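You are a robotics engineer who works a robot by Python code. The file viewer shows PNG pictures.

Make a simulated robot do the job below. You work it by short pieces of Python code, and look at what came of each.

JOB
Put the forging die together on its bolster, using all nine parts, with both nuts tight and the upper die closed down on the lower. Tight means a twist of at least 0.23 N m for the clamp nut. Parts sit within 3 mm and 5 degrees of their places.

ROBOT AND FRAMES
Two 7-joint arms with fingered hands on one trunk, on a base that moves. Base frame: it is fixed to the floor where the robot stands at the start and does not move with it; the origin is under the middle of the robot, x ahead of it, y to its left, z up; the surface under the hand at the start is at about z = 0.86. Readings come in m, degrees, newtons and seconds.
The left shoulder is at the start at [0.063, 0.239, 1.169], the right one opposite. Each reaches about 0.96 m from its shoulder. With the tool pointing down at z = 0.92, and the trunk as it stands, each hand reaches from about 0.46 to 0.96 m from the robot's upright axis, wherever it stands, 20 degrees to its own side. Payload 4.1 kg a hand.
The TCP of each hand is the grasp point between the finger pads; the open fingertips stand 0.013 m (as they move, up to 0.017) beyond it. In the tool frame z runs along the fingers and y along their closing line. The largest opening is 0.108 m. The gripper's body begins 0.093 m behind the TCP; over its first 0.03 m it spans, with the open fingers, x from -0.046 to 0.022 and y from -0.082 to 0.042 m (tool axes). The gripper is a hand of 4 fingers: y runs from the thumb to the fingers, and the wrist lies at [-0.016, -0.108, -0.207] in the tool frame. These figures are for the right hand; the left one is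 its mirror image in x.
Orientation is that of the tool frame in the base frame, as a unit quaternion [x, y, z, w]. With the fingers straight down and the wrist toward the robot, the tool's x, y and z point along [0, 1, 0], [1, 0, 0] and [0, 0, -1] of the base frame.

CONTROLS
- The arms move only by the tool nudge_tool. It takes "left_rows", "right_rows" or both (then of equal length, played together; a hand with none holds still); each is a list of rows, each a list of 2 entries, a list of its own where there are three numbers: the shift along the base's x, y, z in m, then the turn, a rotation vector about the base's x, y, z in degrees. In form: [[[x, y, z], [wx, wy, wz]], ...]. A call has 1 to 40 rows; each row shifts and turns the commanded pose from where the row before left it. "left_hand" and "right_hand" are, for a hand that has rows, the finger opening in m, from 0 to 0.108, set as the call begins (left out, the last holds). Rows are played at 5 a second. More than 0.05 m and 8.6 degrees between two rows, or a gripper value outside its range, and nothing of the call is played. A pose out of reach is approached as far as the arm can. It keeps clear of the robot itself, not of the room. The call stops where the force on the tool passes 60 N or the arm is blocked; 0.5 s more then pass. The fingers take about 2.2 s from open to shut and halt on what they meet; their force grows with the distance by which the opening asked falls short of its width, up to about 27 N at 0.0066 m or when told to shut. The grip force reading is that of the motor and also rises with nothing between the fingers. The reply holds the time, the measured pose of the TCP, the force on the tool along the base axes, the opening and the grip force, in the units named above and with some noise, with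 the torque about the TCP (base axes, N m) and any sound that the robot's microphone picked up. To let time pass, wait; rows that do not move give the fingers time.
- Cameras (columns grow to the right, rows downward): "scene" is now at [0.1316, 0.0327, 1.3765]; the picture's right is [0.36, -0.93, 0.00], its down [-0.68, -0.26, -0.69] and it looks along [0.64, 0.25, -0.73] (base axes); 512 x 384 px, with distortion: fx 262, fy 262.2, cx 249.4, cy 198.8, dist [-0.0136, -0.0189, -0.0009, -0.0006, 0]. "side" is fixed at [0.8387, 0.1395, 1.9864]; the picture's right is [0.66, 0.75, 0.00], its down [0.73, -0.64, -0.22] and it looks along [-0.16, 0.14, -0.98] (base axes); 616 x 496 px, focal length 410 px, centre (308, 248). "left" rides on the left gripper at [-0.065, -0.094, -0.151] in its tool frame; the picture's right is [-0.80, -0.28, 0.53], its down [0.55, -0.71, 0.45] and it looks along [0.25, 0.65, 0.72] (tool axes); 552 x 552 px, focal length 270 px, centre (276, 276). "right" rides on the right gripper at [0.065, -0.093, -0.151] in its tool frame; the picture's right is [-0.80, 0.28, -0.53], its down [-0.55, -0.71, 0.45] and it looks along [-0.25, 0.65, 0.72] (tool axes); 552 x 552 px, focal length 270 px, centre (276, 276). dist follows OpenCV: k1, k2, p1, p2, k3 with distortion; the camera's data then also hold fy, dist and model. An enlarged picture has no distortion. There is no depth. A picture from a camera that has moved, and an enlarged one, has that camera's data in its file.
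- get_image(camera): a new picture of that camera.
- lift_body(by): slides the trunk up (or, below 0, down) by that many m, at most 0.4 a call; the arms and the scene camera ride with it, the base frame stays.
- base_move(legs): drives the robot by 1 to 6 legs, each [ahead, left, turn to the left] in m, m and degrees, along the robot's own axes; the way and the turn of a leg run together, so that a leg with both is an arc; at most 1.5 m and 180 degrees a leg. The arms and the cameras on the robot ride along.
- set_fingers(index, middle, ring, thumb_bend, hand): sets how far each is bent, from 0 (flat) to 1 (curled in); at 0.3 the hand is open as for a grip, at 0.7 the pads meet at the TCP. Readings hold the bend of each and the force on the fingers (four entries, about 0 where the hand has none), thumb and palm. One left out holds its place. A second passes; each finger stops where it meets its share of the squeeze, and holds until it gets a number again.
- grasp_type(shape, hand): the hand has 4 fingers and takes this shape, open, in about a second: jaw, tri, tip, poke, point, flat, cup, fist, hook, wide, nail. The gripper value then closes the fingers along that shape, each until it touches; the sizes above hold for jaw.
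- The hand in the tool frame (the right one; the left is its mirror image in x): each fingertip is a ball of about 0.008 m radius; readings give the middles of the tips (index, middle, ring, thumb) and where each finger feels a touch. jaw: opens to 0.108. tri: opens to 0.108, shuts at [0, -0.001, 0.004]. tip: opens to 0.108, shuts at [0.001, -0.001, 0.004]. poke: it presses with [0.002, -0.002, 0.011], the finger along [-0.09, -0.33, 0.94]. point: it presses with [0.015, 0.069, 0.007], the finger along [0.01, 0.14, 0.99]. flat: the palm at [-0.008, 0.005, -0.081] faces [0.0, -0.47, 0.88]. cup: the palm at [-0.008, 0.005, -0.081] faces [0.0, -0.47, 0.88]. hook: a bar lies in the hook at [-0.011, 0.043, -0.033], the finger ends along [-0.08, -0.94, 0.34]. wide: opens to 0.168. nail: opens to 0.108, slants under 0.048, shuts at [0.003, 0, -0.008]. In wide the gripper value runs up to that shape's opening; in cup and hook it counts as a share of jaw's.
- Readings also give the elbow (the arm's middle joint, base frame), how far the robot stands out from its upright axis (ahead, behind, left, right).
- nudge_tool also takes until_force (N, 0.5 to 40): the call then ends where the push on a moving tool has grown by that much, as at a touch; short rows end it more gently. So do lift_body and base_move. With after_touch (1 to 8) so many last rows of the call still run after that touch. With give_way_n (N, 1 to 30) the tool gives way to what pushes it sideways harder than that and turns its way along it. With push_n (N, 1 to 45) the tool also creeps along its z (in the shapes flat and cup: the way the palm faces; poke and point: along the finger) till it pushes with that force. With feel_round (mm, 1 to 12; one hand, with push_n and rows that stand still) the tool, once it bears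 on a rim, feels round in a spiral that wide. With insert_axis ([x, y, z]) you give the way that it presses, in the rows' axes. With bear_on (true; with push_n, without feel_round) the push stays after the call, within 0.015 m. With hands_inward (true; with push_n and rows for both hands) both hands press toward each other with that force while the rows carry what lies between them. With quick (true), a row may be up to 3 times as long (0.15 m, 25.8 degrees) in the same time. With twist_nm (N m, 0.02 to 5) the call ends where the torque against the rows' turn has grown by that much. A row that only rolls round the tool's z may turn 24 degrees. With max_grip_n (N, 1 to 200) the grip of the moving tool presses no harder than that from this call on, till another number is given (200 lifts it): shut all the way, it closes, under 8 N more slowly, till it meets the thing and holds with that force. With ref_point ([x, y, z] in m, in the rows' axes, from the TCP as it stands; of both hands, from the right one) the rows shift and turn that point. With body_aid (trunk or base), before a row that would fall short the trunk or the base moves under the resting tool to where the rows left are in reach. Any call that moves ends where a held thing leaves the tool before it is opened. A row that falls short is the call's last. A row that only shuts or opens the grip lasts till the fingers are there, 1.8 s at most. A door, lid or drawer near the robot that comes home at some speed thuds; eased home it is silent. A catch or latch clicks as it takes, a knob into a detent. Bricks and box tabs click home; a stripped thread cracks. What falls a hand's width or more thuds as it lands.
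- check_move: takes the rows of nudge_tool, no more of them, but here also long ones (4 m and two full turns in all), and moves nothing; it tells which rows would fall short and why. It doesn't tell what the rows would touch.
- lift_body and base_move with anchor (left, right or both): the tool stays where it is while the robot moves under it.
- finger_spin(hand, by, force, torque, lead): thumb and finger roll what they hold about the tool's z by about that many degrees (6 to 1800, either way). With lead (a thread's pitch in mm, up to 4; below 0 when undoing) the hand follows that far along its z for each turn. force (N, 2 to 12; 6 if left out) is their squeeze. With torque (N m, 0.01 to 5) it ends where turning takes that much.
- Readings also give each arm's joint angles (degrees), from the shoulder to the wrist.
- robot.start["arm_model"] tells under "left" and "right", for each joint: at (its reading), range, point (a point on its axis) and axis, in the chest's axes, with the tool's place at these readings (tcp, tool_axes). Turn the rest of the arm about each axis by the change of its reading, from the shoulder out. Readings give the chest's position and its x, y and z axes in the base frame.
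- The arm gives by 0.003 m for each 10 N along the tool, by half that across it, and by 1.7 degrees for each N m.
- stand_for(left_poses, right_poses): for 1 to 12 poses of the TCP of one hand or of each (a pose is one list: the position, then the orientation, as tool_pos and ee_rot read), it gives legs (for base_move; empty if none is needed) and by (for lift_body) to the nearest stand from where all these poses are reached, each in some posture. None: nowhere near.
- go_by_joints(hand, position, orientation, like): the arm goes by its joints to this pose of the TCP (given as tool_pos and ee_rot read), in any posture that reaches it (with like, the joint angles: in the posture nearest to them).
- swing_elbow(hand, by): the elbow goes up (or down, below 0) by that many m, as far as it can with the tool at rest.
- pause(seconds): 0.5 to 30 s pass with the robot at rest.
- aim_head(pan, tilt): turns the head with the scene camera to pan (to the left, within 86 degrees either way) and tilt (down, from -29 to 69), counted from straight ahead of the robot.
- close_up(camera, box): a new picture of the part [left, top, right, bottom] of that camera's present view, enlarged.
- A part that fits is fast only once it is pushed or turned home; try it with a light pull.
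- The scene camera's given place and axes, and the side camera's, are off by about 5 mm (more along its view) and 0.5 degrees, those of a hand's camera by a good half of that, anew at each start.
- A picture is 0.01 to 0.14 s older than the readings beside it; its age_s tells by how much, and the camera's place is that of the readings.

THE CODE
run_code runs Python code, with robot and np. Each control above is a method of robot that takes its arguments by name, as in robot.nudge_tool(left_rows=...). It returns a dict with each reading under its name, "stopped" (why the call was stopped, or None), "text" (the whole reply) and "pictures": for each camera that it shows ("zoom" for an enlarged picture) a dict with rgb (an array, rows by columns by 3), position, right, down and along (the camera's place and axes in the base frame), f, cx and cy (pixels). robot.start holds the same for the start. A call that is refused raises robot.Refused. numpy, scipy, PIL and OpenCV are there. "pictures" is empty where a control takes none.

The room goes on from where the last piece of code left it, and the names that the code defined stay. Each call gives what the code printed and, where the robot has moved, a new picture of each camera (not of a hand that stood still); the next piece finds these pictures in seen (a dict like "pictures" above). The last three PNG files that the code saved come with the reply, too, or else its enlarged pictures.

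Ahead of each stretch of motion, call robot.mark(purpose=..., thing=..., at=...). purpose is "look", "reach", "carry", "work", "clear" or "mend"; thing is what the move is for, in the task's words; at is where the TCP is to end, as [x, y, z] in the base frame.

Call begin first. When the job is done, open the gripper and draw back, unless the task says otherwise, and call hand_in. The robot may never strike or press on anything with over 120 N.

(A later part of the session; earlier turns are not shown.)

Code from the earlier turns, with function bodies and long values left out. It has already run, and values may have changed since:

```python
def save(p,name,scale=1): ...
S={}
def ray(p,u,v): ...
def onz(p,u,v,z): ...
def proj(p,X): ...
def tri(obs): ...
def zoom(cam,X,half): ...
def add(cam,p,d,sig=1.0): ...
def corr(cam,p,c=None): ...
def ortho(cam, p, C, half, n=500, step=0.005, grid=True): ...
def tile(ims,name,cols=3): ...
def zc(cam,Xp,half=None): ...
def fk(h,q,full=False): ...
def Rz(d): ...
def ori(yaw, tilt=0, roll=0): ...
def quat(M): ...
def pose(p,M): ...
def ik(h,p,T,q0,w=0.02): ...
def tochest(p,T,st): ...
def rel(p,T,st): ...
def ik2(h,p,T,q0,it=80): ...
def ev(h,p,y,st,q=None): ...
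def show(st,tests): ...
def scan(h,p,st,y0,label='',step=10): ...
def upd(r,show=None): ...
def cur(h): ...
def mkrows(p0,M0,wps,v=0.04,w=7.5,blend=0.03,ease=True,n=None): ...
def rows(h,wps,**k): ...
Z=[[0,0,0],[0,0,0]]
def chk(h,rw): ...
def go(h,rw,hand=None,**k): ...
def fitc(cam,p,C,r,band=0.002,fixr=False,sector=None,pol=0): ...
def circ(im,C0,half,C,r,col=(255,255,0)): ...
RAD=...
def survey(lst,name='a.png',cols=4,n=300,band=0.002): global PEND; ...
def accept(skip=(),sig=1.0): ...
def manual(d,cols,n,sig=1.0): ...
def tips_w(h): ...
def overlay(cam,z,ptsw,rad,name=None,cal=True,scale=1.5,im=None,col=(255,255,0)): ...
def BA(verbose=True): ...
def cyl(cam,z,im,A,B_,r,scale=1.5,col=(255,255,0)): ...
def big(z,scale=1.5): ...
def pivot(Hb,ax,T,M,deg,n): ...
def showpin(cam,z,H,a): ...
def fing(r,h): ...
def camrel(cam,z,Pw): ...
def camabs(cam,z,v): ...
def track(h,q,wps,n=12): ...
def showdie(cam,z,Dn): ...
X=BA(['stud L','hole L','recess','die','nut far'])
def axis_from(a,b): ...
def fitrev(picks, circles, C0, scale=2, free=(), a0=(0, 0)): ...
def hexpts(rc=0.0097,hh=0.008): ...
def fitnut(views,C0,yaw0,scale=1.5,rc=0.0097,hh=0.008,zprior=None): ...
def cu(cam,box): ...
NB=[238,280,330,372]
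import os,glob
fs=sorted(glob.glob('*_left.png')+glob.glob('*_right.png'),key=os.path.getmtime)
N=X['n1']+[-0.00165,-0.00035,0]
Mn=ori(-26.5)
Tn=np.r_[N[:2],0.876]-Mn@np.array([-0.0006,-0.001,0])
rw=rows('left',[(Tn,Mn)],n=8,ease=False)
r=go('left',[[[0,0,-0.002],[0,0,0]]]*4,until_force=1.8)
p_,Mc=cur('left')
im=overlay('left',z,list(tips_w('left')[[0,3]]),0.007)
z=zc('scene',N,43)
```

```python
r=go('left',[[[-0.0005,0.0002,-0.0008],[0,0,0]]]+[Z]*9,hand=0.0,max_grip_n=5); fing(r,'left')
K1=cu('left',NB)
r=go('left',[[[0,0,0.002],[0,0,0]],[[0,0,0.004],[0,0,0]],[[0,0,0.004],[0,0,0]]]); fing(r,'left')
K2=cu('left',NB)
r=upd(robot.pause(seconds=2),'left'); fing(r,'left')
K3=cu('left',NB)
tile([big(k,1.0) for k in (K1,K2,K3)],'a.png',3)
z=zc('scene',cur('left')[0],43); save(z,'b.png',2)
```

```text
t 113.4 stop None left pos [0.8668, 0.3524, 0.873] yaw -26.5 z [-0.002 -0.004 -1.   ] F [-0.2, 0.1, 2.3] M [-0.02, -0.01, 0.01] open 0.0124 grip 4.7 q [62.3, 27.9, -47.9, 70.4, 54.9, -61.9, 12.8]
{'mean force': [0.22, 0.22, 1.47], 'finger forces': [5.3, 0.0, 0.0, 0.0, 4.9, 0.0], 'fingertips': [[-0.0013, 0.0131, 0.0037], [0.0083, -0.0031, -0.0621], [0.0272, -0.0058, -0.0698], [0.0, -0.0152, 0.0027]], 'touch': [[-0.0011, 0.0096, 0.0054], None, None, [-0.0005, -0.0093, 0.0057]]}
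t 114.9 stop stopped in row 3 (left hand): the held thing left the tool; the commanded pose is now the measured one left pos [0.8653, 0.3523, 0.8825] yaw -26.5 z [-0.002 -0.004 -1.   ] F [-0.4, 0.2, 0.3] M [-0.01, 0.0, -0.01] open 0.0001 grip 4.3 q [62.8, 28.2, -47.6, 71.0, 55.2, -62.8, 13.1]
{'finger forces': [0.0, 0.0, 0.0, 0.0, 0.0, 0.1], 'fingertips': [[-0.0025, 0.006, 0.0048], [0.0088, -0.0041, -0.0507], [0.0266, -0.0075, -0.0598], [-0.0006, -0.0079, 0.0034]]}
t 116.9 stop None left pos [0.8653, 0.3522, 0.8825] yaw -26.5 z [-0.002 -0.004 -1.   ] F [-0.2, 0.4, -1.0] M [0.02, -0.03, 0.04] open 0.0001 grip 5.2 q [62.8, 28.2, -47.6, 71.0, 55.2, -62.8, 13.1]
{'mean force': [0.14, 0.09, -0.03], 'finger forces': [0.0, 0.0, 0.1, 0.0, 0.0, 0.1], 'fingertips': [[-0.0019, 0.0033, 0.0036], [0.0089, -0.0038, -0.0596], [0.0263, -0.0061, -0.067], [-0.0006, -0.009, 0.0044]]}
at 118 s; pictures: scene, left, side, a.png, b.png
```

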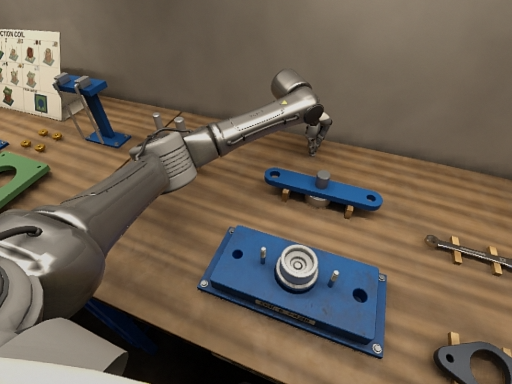

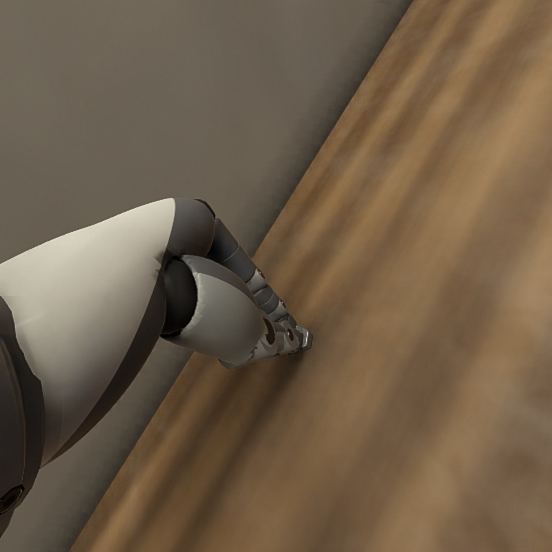

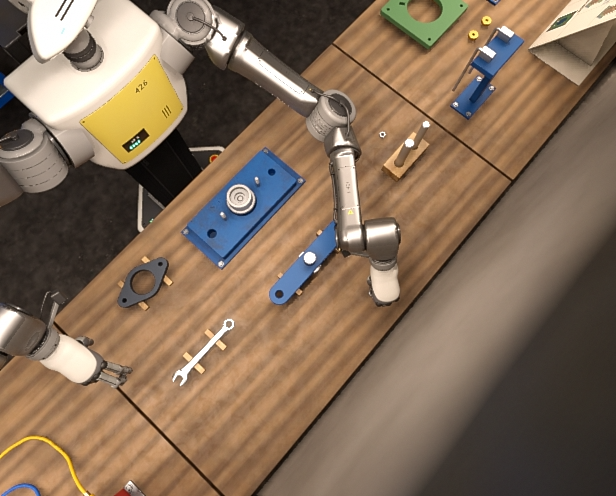

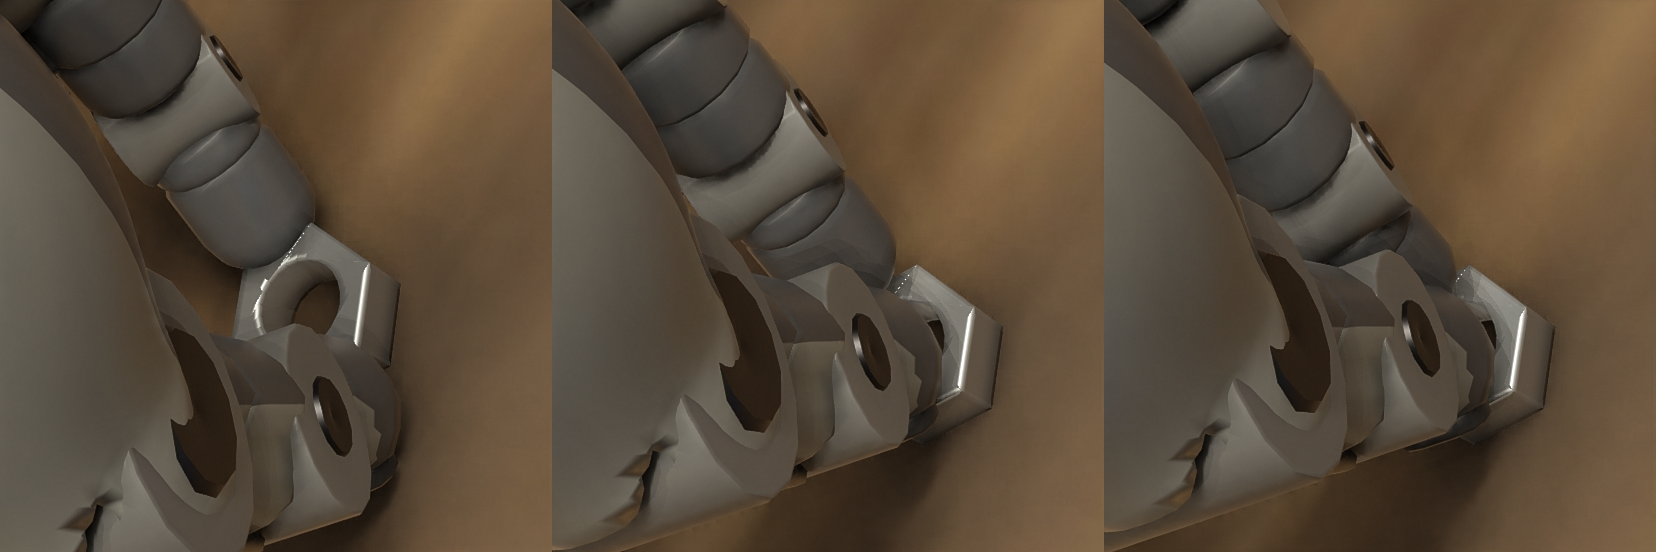

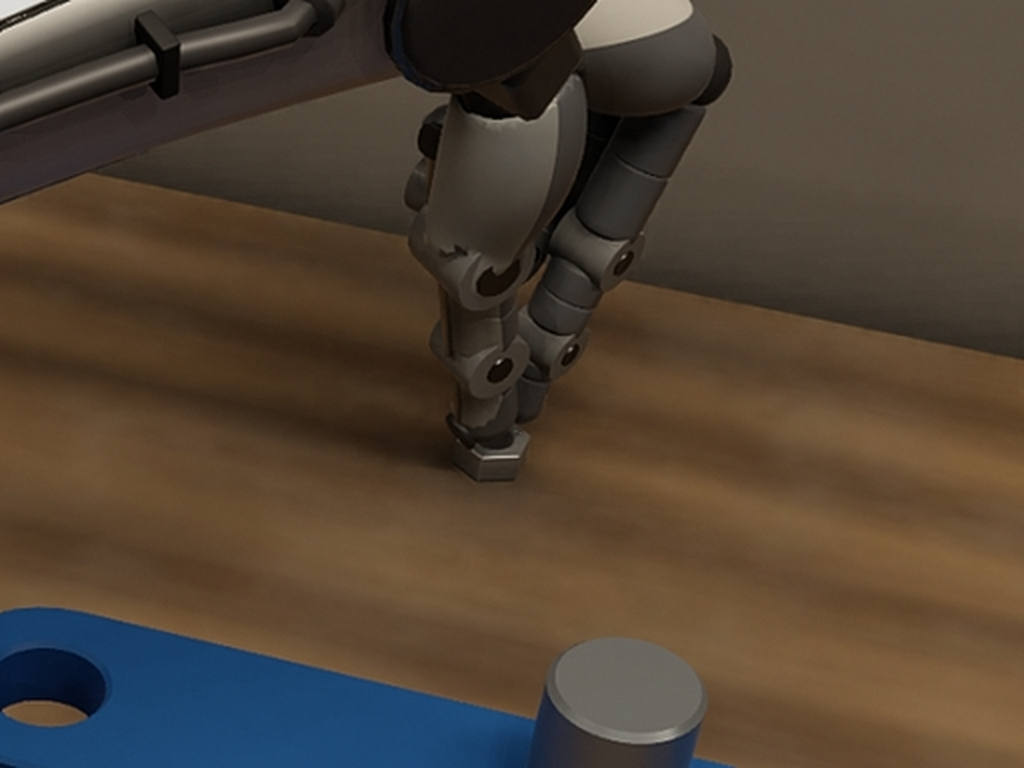

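```python
qn={'left':np.array([62,35,-50,110,60,-75,20.]),'right':np.array([95,55,-90,120,-120,70,-90.])}
tasks=[('nf','left',[.865,.352,.862],[-26.5]),('nn','left',[.538,.698,.862],[4,-56]),('sL','left',[.432,.313,.945],[-40,-120,-140]),('sR','left',[.448,.182,.945],[7,-20,-40]),
('cl','right',[.432,-.096,.885],[7]),('B','right',[.44,.247,.935],[7]),('Bh','right',[.44,.247,.99],[7]),('pil','left',[.632,.727,1.0],[7,-30]),('pL','left',[.425,.366,1.05],[-90,-120,-140]),('pR','left',[.455,.128,1.05],[-50])]
for W in [(-0.02,0.38,-10,0),(-0.02,0.42,-10,0),(-0.03,0.42,-15,0),(0.0,0.44,-15,0),(-0.01,0.44,-8,0),(-0.02,0.38,-10,0.06)]:
    s=''
    for n,h,p_,ys in tasks:
        s+=n+':'
        for y in ys:
            q,e,m=ev(h,p_,y,W); s+=('%d'%m if e<1 else 'x')+('(%d)'%q[3] if n=='nf' else '')+'/'
        s+=' '
    print(W,s)
```

```text
(-0.02, 0.38, -10, 0) nf:45(50)/ nn:8/19/ sL:0/17/24/ sR:23/18/17/ cl:14/ B:15/ Bh:15/ pil:19/27/ pL:2/13/20/ pR:25/ 
(-0.02, 0.42, -10, 0) nf:40(42)/ nn:6/16/ sL:4/20/28/ sR:27/25/24/ cl:x/ B:13/ Bh:14/ pil:17/24/ pL:5/15/23/ pR:32/ 
(-0.03, 0.42, -15, 0) nf:47(49)/ nn:5/16/ sL:2/18/25/ sR:26/22/21/ cl:x/ B:19/ Bh:19/ pil:16/23/ pL:3/13/21/ pR:29/ 
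(0.0, 0.44, -15, 0) nf:49(59)/ nn:2/10/ sL:0/15/22/ sR:25/22/21/ cl:x/ B:13/ Bh:13/ pil:10/17/ pL:0/10/17/ pR:29/ 
(-0.01, 0.44, -8, 0) nf:35(38)/ nn:6/14/ sL:6/22/31/ sR:28/28/27/ cl:x/ B:9/ Bh:10/ pil:15/22/ pL:6/17/25/ pR:35/ 
(-0.02, 0.38, -10, 0.06) nf:39(41)/ nn:13/23/ sL:4/18/25/ sR:24/21/21/ cl:27/ B:16/ Bh:15/ pil:20/27/ pL:2/11/19/ pR:26/
at 118 s; pictures: none, as the robot has not moved
```

```python
robot.mark(purpose='clear',thing='clamp nut',at=[0.865,0.352,0.94])
r=go('left',[[[0,0,0.015],[0,0,0]],[[0,0,0.03],[0,0,0]],[[0,0,0.015],[0,0,0]]],hand=0.03,max_grip_n=25)
robot.mark(purpose='reach',thing='clamp ring',at=[0.432,-0.096,0.884])
d=Rz(1.5)@np.array([-0.088,0.2105,0])
r=upd(robot.base_move(legs=[[float(d[0]),float(d[1]),-17.0]]),'right'); upd(r,'left'); print(r['robot x, y, heading'],r['chest position'])
```

```text
t 118.8 stop None left pos [0.8663, 0.3526, 0.9416] yaw -26.5 z [-0.002 -0.004 -1.   ] F [0.9, -1.1, -0.7] M [-0.01, 0.04, 0.0] open 0.0275 grip 0.0 q [66.6, 29.9, -45.5, 73.4, 57.5, -68.1, 14.1]
t 121.2 stop None right pos [0.3456, -0.1457, 1.0287] yaw -10.0 z [-0.008  0.001 -1.   ] F [-0.3, -0.6, -0.1] M [-0.02, 0.01, 0.01] open 0.0955 grip 0.0 q [107.7, 119.7, -109.5, 121.7, -93.1, 50.1, -154.7]
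t 121.2 stop None left pos [0.797, 0.3235, 0.9426] yaw -43.3 z [-0.004 -0.002 -1.   ] F [-0.1, 0.1, -1.1] M [0.01, 0.02, -0.01] open 0.0276 grip 0.0 q [66.6, 29.9, -45.5, 73.4, 57.5, -68.1, 14.1]
[-0.0228, 0.3795, -9.8] [-0.0195, 0.3748, 1.166]
at 121 s; pictures: scene, right, left, side
```

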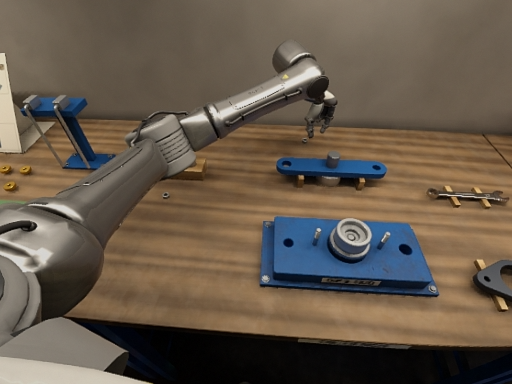

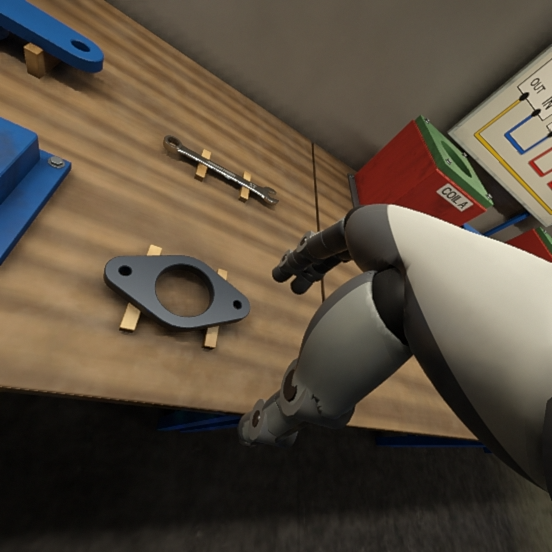

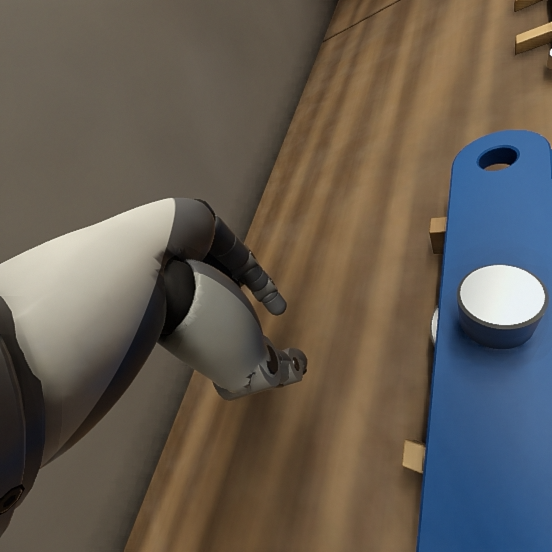

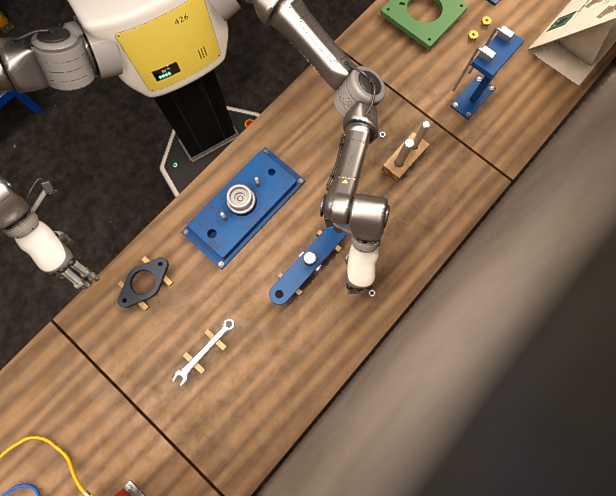

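```python
X['cl C']=(X['cl L']+X['cl R'])/2; RAD['cl C']=0.034; RAD['cl L']=RAD['cl R']=0.0068
survey([('right','cl L'),('right','cl R'),('right','cl C'),('right','up R'),('scene','stud L'),('scene','stud R'),('scene','hole L'),('scene','hole R'),('left','up R'),('left','up shank'),('scene','nut near'),('side','cl C')],cols=4,n=350)
z=zc('right',X['cl C'],85); save(z,'b.png',1.7); S['r_cl']=z
```

```text
0 right cl L d [-0.5  -1.32] r 6.67
1 right cl R d [-0.73 -0.99] r 6.61
2 right cl C d [-0.61 -1.15] r 34.41
3 right up R d [-0.18 -1.09] r 11.67
4 scene stud L d [ 0.74 -0.64] r 4.12
5 scene stud R d [ 0.87 -0.52] r 4.14
6 scene hole L d [ 0.97 -0.58] r 11.18
7 scene hole R d [ 0.67 -0.4 ] r 13.72
8 left up R d [0.08 1.06] r 11.64
9 left up shank d [0.33 0.89] r 14.39
10 scene nut near d [ 0.35 -0.11] r 4.87
11 side cl C d [0.76 0.59] r 33.81
at 121 s; pictures: a.png, b.png
```

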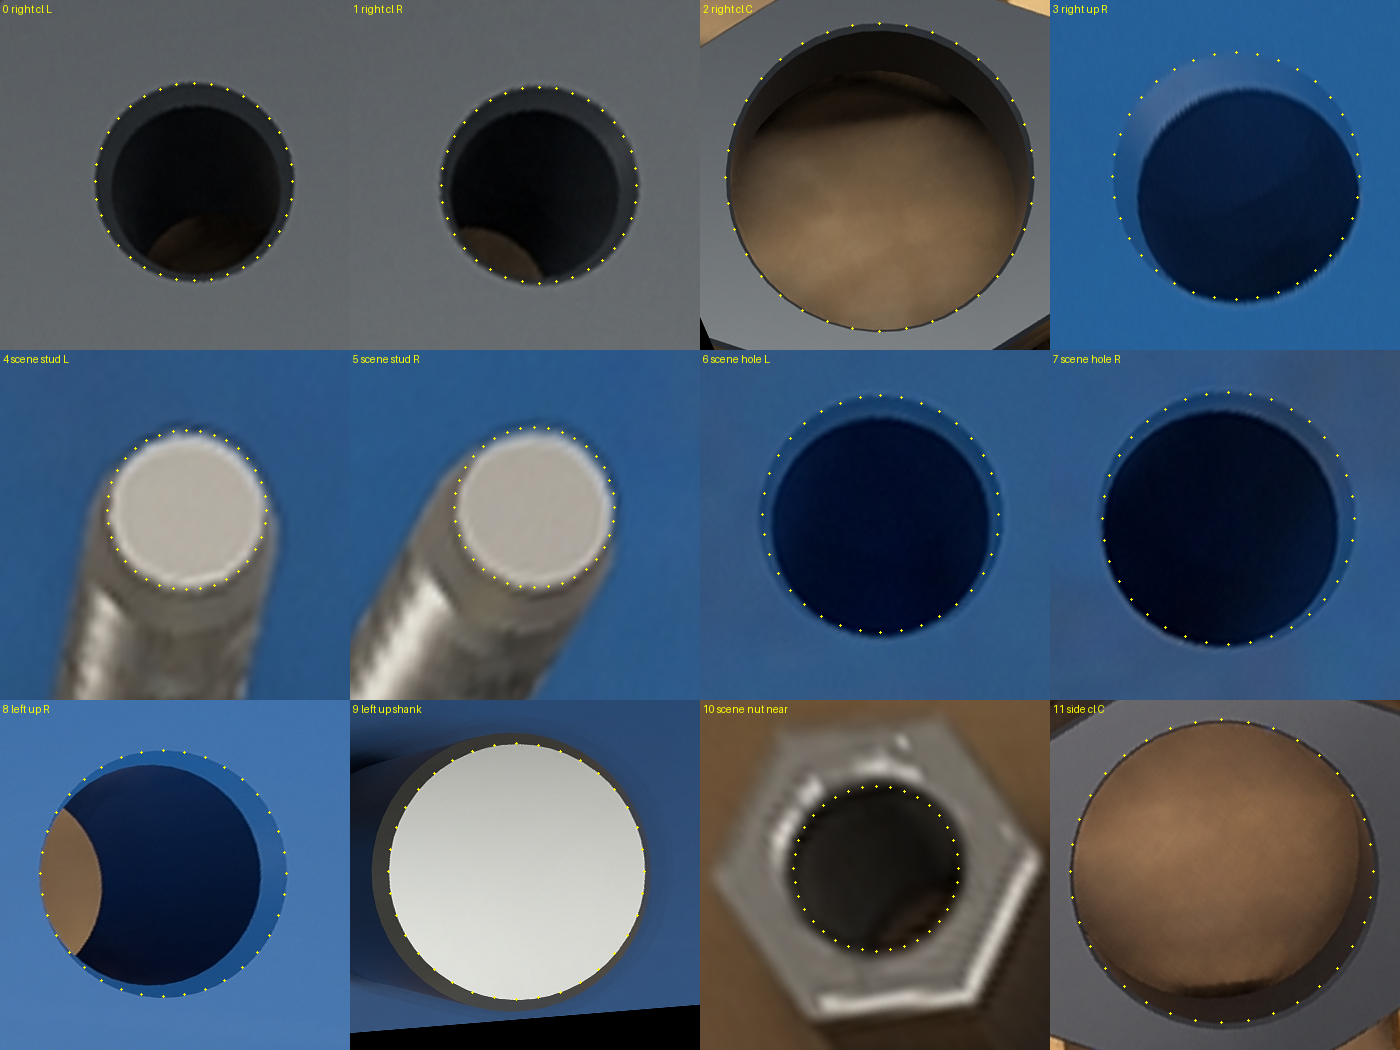

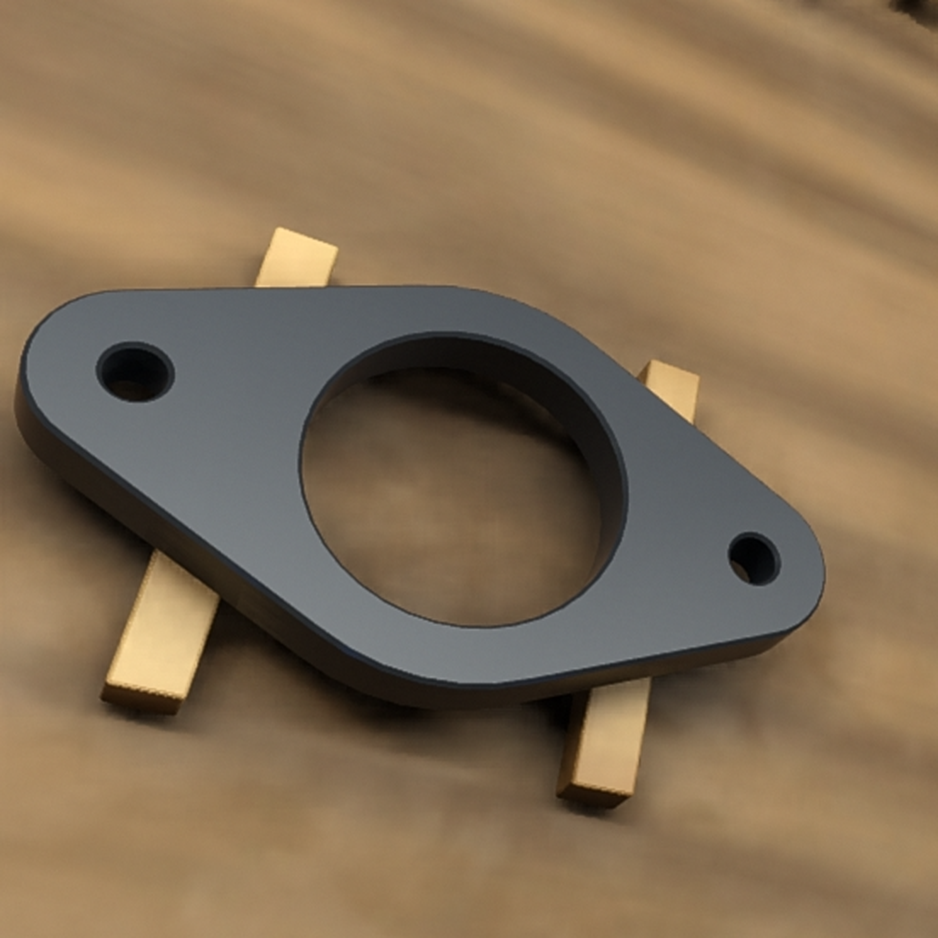

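```python
cL=X['cl L']+[-0.0005,-0.00132,0]; cR=X['cl R']+[-0.00073,-0.00099,0]; Cc=(cL+cR)/2; yc=np.degrees(np.arctan2(-(cL-cR)[0],(cL-cR)[1])); print(Cc,yc)
manual({4:(187,510),5:(535,507),6:(881,514),7:(1228,518),10:(879,866)},4,350,1.2); accept(skip=(2,4,5,6,7,10,11),sig=1.5)
M=ori(yc); Tc=Cc-M@np.array([-0.003,0,0])+[0,0,-0.006]
p_,Mc=cur('right'); Tb=np.r_[X['recess'][:2],0.934]-M@np.array([-0.003,0,0])
rw=rows('right',[(Tc+[0,0,0.075],M),(Tc+[0,0,0.025],M)],v=0.035)
rw_all=mkrows(p_,Mc,[(Tc+[0,0,0.075],M),(Tc,M),(Tc+[0,0,0.11],M),(Tb+[0,0,0.06],M),(Tb,M)],blend=0.01)
c=chk('right',rw_all)
if 'every row' in c['text']:
    robot.mark(purpose='reach',thing='clamp ring',at=Tc.tolist())
    r=go('right',rw+[Z],hand=0.108); fing(r,'right')
    X['cl L'],X['cl R']=cL,cR
    survey([('right','cl L')],cols=1,n=350)
    z=zc('right',Cc,150); im=overlay('right',z,list(tips_w('right')[[0,1,3]]),0.007); cyl('right',z,im,Cc,Cc-[0,0,1e-4],0.0344); im.save('b.png')
```

```text
[ 0.4308 -0.0964  0.888 ] 6.95367150146985
20 rows: every row is in reach
right fingertips at the last pose, as now bent (base frame): [[0.492, 0.268, 0.929], [0.495, 0.249, 0.93], [0.434, 0.224, 0.994], [0.385, 0.238, 0.932]]
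t 122.9 stop None right pos [0.4292, -0.0925, 0.9061] yaw 7.1 z [-0.     0.003 -1.   ] F [-0.7, -0.3, -0.9] M [0.0, 0.0, 0.01] open 0.1043 grip 0.1 q [96.3, 96.3, -118.9, 112.7, -98.0, 23.9, -156.3]
{'finger forces': [0.1, 0.1, 0.1, 0.0, 0.0, 0.1], 'fingertips': [[0.0098, 0.0618, 0.0036], [-0.0082, 0.0625, 0.0042], [-0.0272, -0.0083, -0.0596], [-0.007, -0.0609, 0.0025]]}
0 right cl L d [-0.44  0.47] r 6.73
at 123 s; pictures: scene, right, side, a.png, b.png
```

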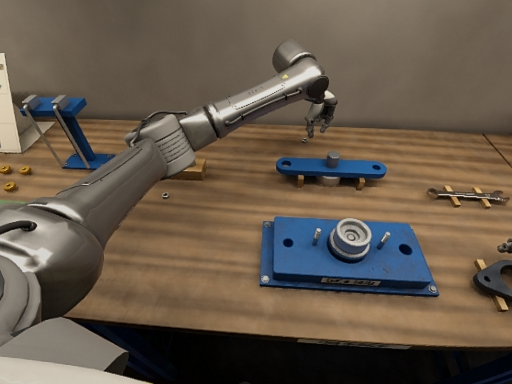

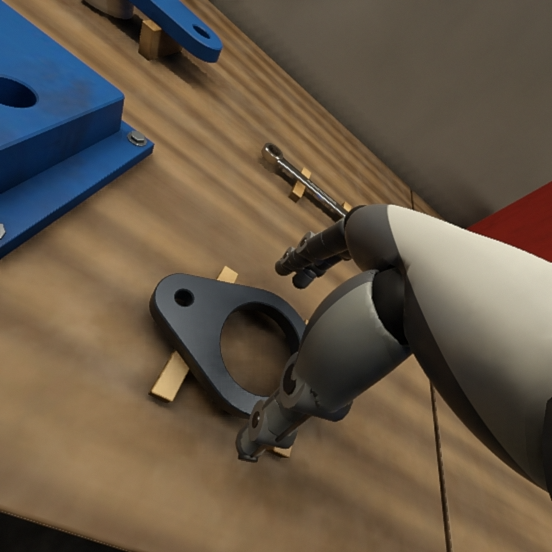

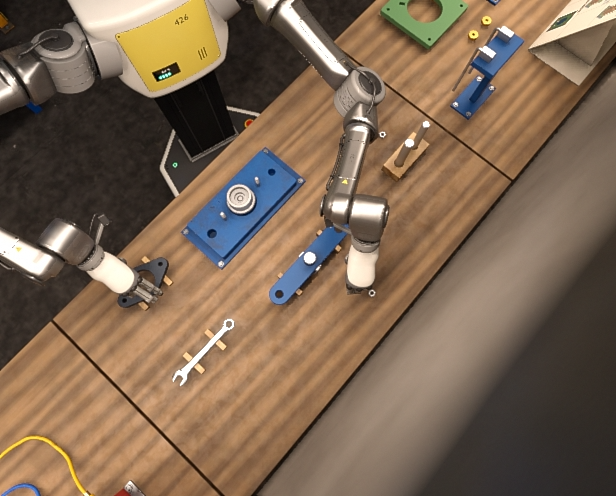

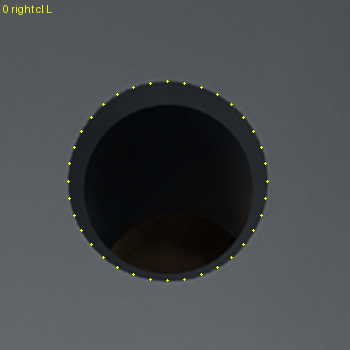

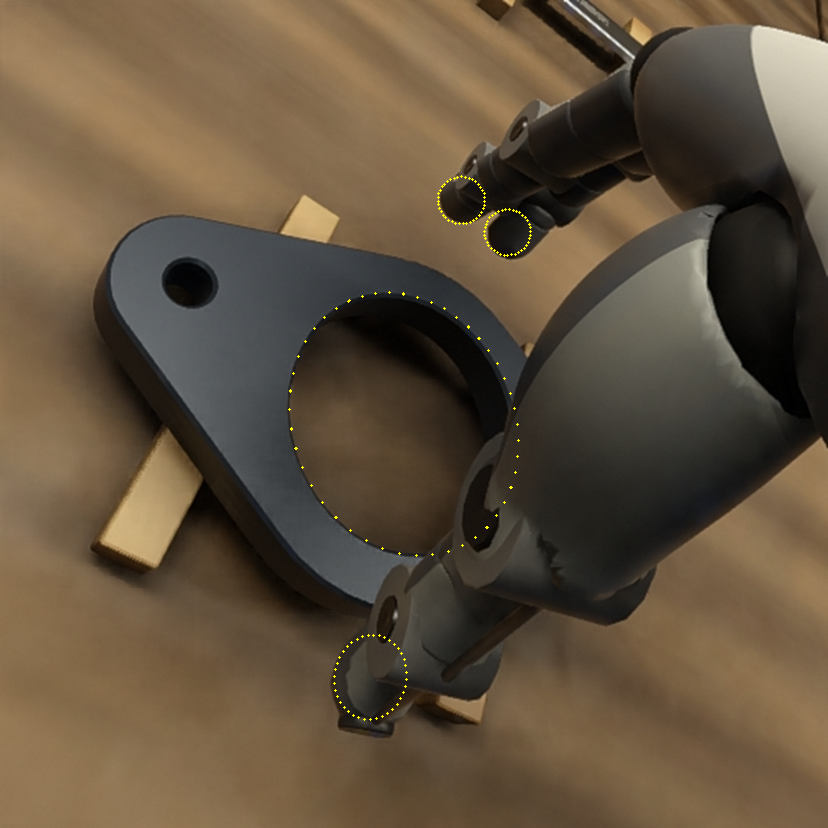

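```python
off=np.array([-0.0004,0.0004,0]); cL=cL+off; cR=cR+off; Cc=Cc+off; Tc=Tc+off
r=go('right',rows('right',[(Tc,M)],v=0.012))
r=go('right',[Z]*8,hand=0.0,max_grip_n=200); fing(r,'right')
p_,Mc=cur('right'); print(Mc.T@(Cc-p_))
X['cl L'],X['cl C']=cL,Cc
survey([('right','cl L'),('right','cl C'),('side','cl L')],cols=3,n=350)
z=zc('right',Cc,170); im=big(z); cyl('right',z,im,Cc,Cc-[0,0,1e-4],0.0344); im.save('b.png')
```

```text
t 124.5 stop None right pos [0.4316, -0.0932, 0.8833] yaw 7.1 z [ 0.001  0.001 -1.   ] F [0.3, -0.6, 0.2] M [0.02, 0.01, -0.01] open 0.1043 grip 0.0 q [93.4, 94.1, -118.7, 111.8, -102.8, 21.4, -151.7]
t 127.4 stop None right pos [0.4311, -0.093, 0.883] yaw 7.0 z [ 0.003 -0.005 -1.   ] F [-1.4, -1.6, 0.7] M [0.02, -0.06, -0.03] open 0.0917 grip 27.2 q [93.3, 94.0, -118.4, 112.1, -104.5, 21.9, -150.1]
{'mean force': [-0.7, -0.42, -0.05], 'finger forces': [12.6, 11.7, 0.0, 0.0, 26.1, 0.0], 'fingertips': [[0.0098, 0.0504, 0.0044], [-0.0088, 0.0511, 0.0043], [-0.027, -0.0055, -0.0708], [-0.0057, -0.0524, 0.0027]], 'touch': [[0.0096, 0.0448, 0.0051], [-0.009, 0.0463, 0.0043], None, [-0.005, -0.0473, -0.0007]]}
[-0.0029 -0.0011 -0.0049]
0 right cl L d [0.05 0.45] r 6.74
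1 right cl C d [-0.99  0.65] r 33.59
2 side cl L d [0.98 0.97] r 6.46
at 127 s; pictures: scene, right, side, a.png, b.png
```

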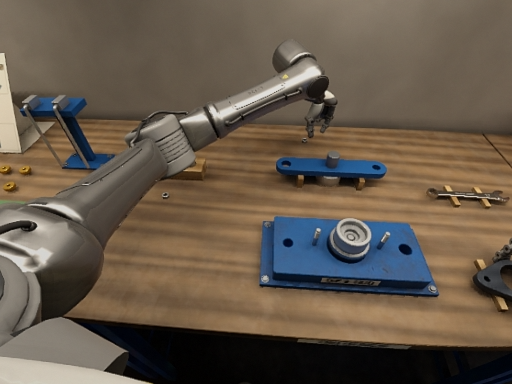

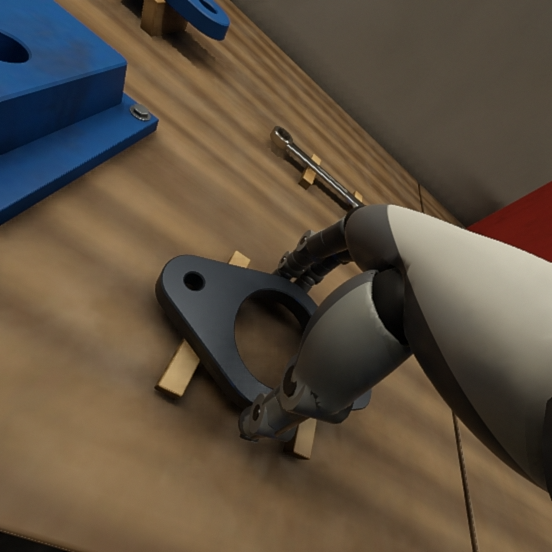

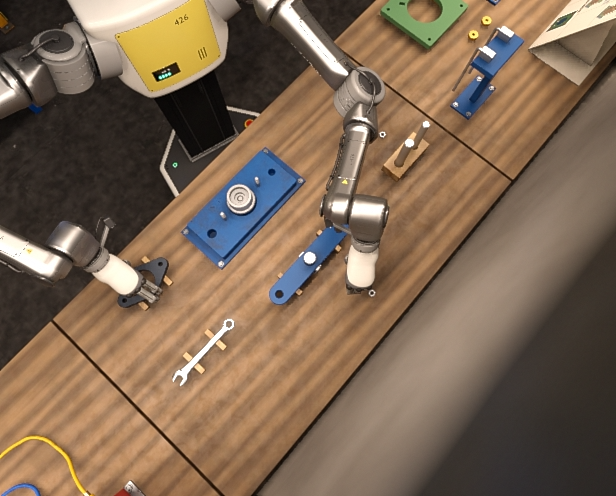

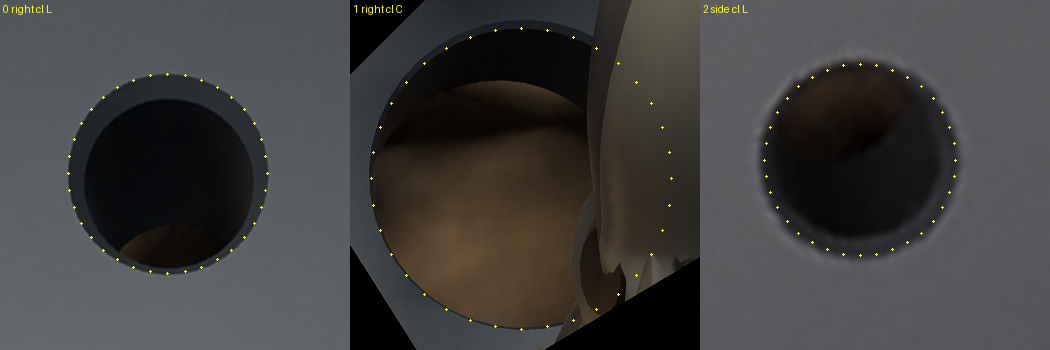

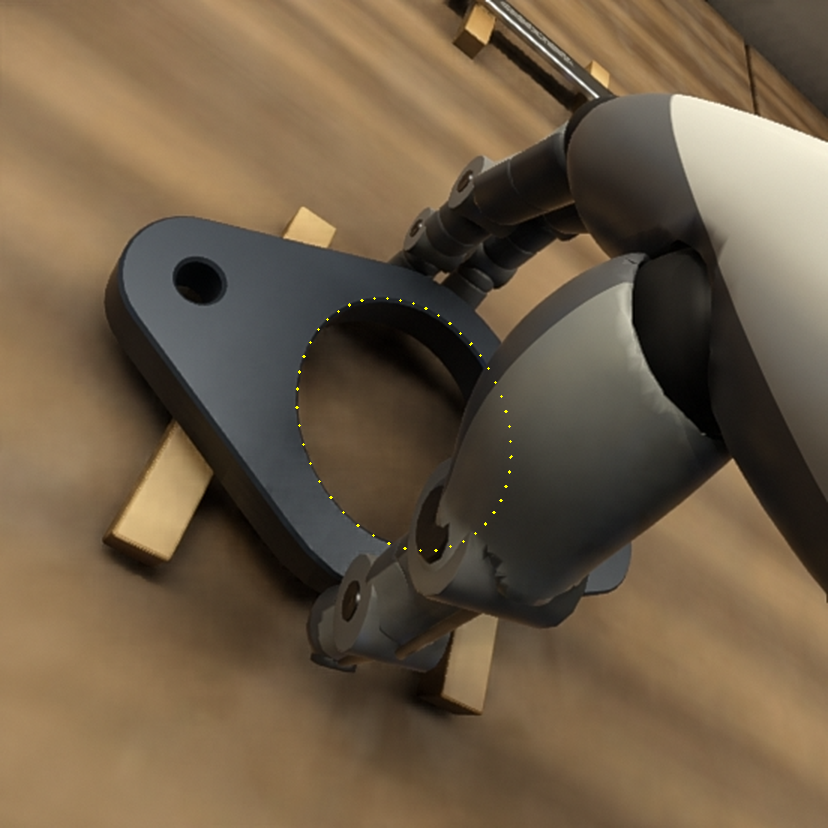

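```python
cL=cL+[0.00005,0.00045,0]; Cc=Cc+[0,0.0004,0]
z0=robot.get_image(camera='right')['pictures']['right']; cLc=camrel('right',z0,cL); Ccc=camrel('right',z0,Cc); Ct=Mc.T@(Cc-p_)
CB=[140,235,390,485]; K1=cu('right',CB)
robot.mark(purpose='carry',thing='clamp ring',at=Tb.tolist())
r=go('right',rows('right',[(p_+[0,0,0.035],Mc)],v=0.012)); fing(r,'right')
def clampnow():
    z=robot.get_image(camera='right')['pictures']['right']; X['hL']=camabs('right',z,cLc); X['hC']=camabs('right',z,Ccc)
RAD['hL']=.0068; RAD['hC']=.0344
clampnow(); survey([('right','hL'),('right','hC'),('side','hL'),('scene','hL')],cols=4,n=350)
K2=cu('right',CB); tile([big(K1,1.3),big(K2,1.3)],'b.png',2)
```

```text
t 128.9 stop None right pos [0.4315, -0.0931, 0.919] yaw 7.0 z [ 0.002 -0.004 -1.   ] F [-1.0, 0.2, -8.0] M [-0.02, 0.03, -0.04] open 0.0916 grip 26.9 q [96.5, 97.4, -116.9, 113.4, -97.1, 26.0, -157.3]
{'finger forces': [12.8, 12.3, 0.0, 0.0, 25.5, 0.0], 'fingertips': [[0.0106, 0.0498, 0.0046], [-0.0088, 0.0511, 0.0043], [-0.027, -0.0055, -0.0708], [-0.0057, -0.0524, 0.0027]], 'touch': [[0.0102, 0.0447, 0.0043], [-0.0076, 0.0459, 0.0038], None, [-0.0049, -0.0474, 0.0001]]}
0 right hL d [-0.51  0.33] r 6.73
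1 right hC d [-0.25  0.47] r 34.39
2 side hL d [ 0.65 -0.13] r 6.58
3 scene hL d [ 0.77 -0.09] r 6.60
at 129 s; pictures: scene, right, side, a.png, b.png
```

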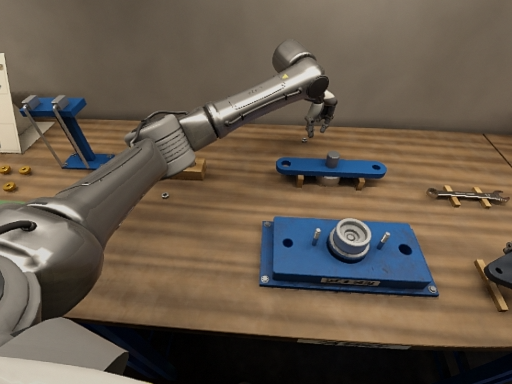

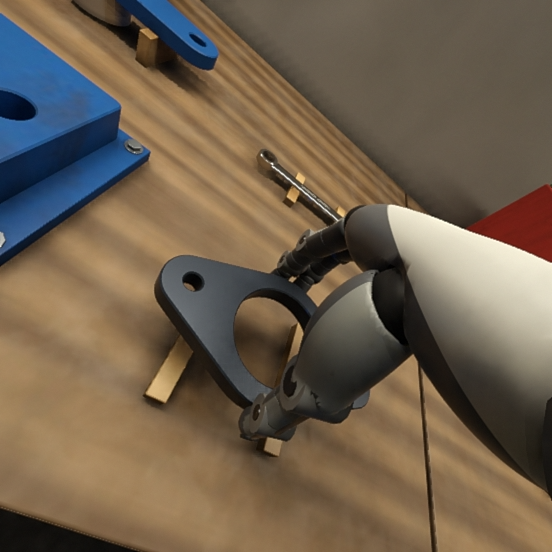

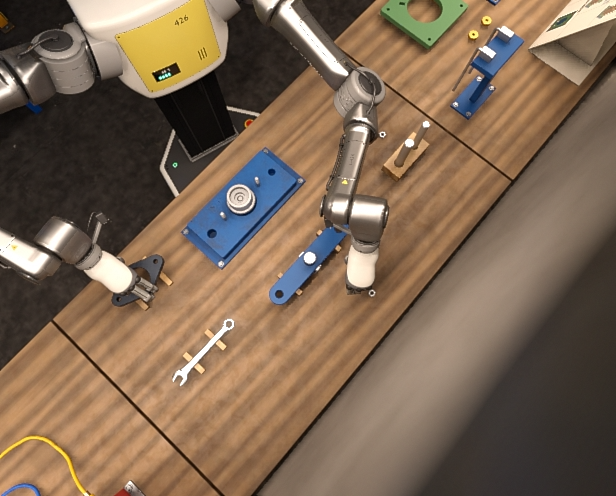

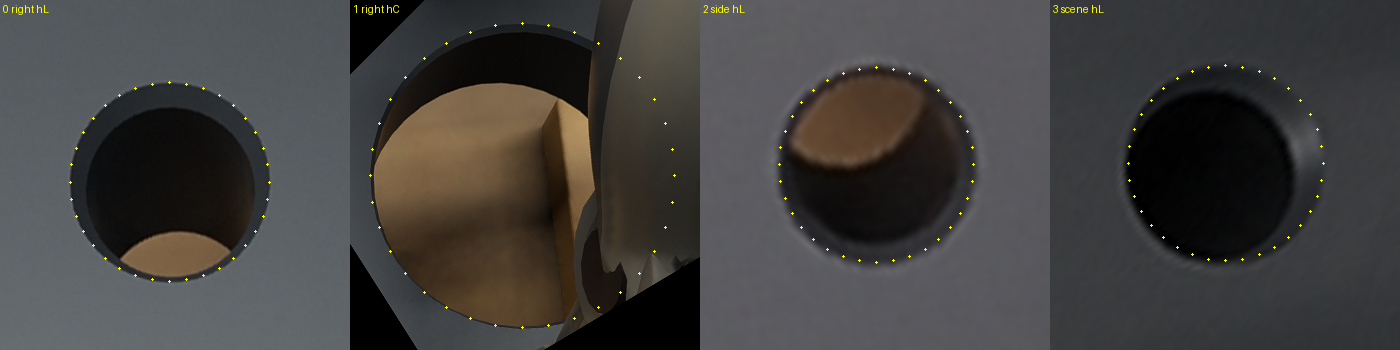

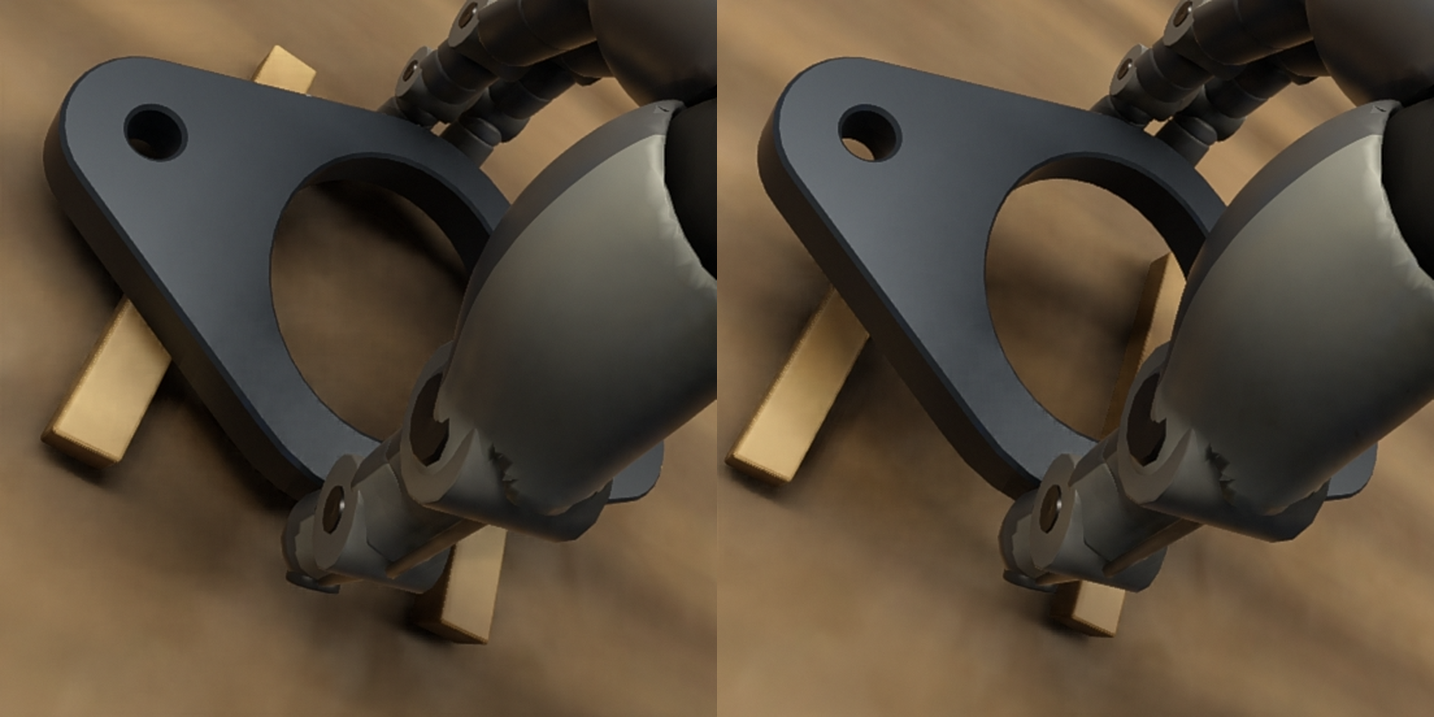

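```python
p_,Mc=cur('right'); M=ori(6.9)
Th=np.r_[X['recess'][:2]+[0,-0.001],0.977]-M@Ct
rw=rows('right',[(np.r_[p_[:2]+[0,0.01],0.995],None),(np.r_[Th[:2],0.995],M),(Th,M)],blend=0.045,v=0.03)+[Z]
c=chk('right',rw)
if 'every row' in c['text']: r=go('right',rw); fing(r,'right')
clampnow(); print(X['hL'],X['hC'])
survey([('right','hL'),('right','hC'),('right','hole L'),('right','die2'),('side','hL'),('scene','hL'),('scene','stud L'),('side','stud L')],cols=4,n=350)
K2=cu('right',CB); big(K2,1.5).save('b.png')
z=zc('side',X['hC'],52); save(z,'c.png',1.6)
```

```text
17 rows: every row is in reach
right fingertips at the last pose, as now bent (base frame): [[0.488, 0.266, 0.966], [0.492, 0.247, 0.967], [0.438, 0.222, 1.042], [0.389, 0.238, 0.968]]
t 133.5 stop None right pos [0.4408, 0.2496, 0.971] yaw 6.9 z [ 0.002 -0.004 -1.   ] F [1.1, -0.8, -7.9] M [0.04, 0.0, 0.02] open 0.0902 grip 27.2 q [109.4, 50.3, -98.2, 128.8, -118.5, 62.8, -83.8]
{'finger forces': [12.7, 12.2, 0.0, 0.0, 24.6, 0.1], 'fingertips': [[0.0096, 0.049, 0.0055], [-0.0088, 0.0511, 0.0043], [-0.027, -0.0055, -0.0708], [-0.0057, -0.0524, 0.0027]], 'touch': [[0.0102, 0.0446, 0.0049], [-0.0097, 0.0454, 0.0042], None, [-0.0051, -0.0467, 0.0001]]}
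[0.4313 0.313  0.9751] [0.4393 0.2477 0.9749]
0 right hL d [-0.4   0.21] r 6.72
1 right hC d [-0.23  0.36] r 34.10
2 right hole L d [-2.02 -0.13] r 11.48
3 right die2 d [-2.12  0.63] r 31.33
4 side hL d [1.1  0.18] r 6.57
5 scene hL d [2.72 0.04] r 6.57
6 scene stud L d [ 2.58 -2.18] r 4.13
7 side stud L d [-0.57  0.13] r 3.89
at 134 s; pictures: scene, right, side, a.png, b.png, c.png
```

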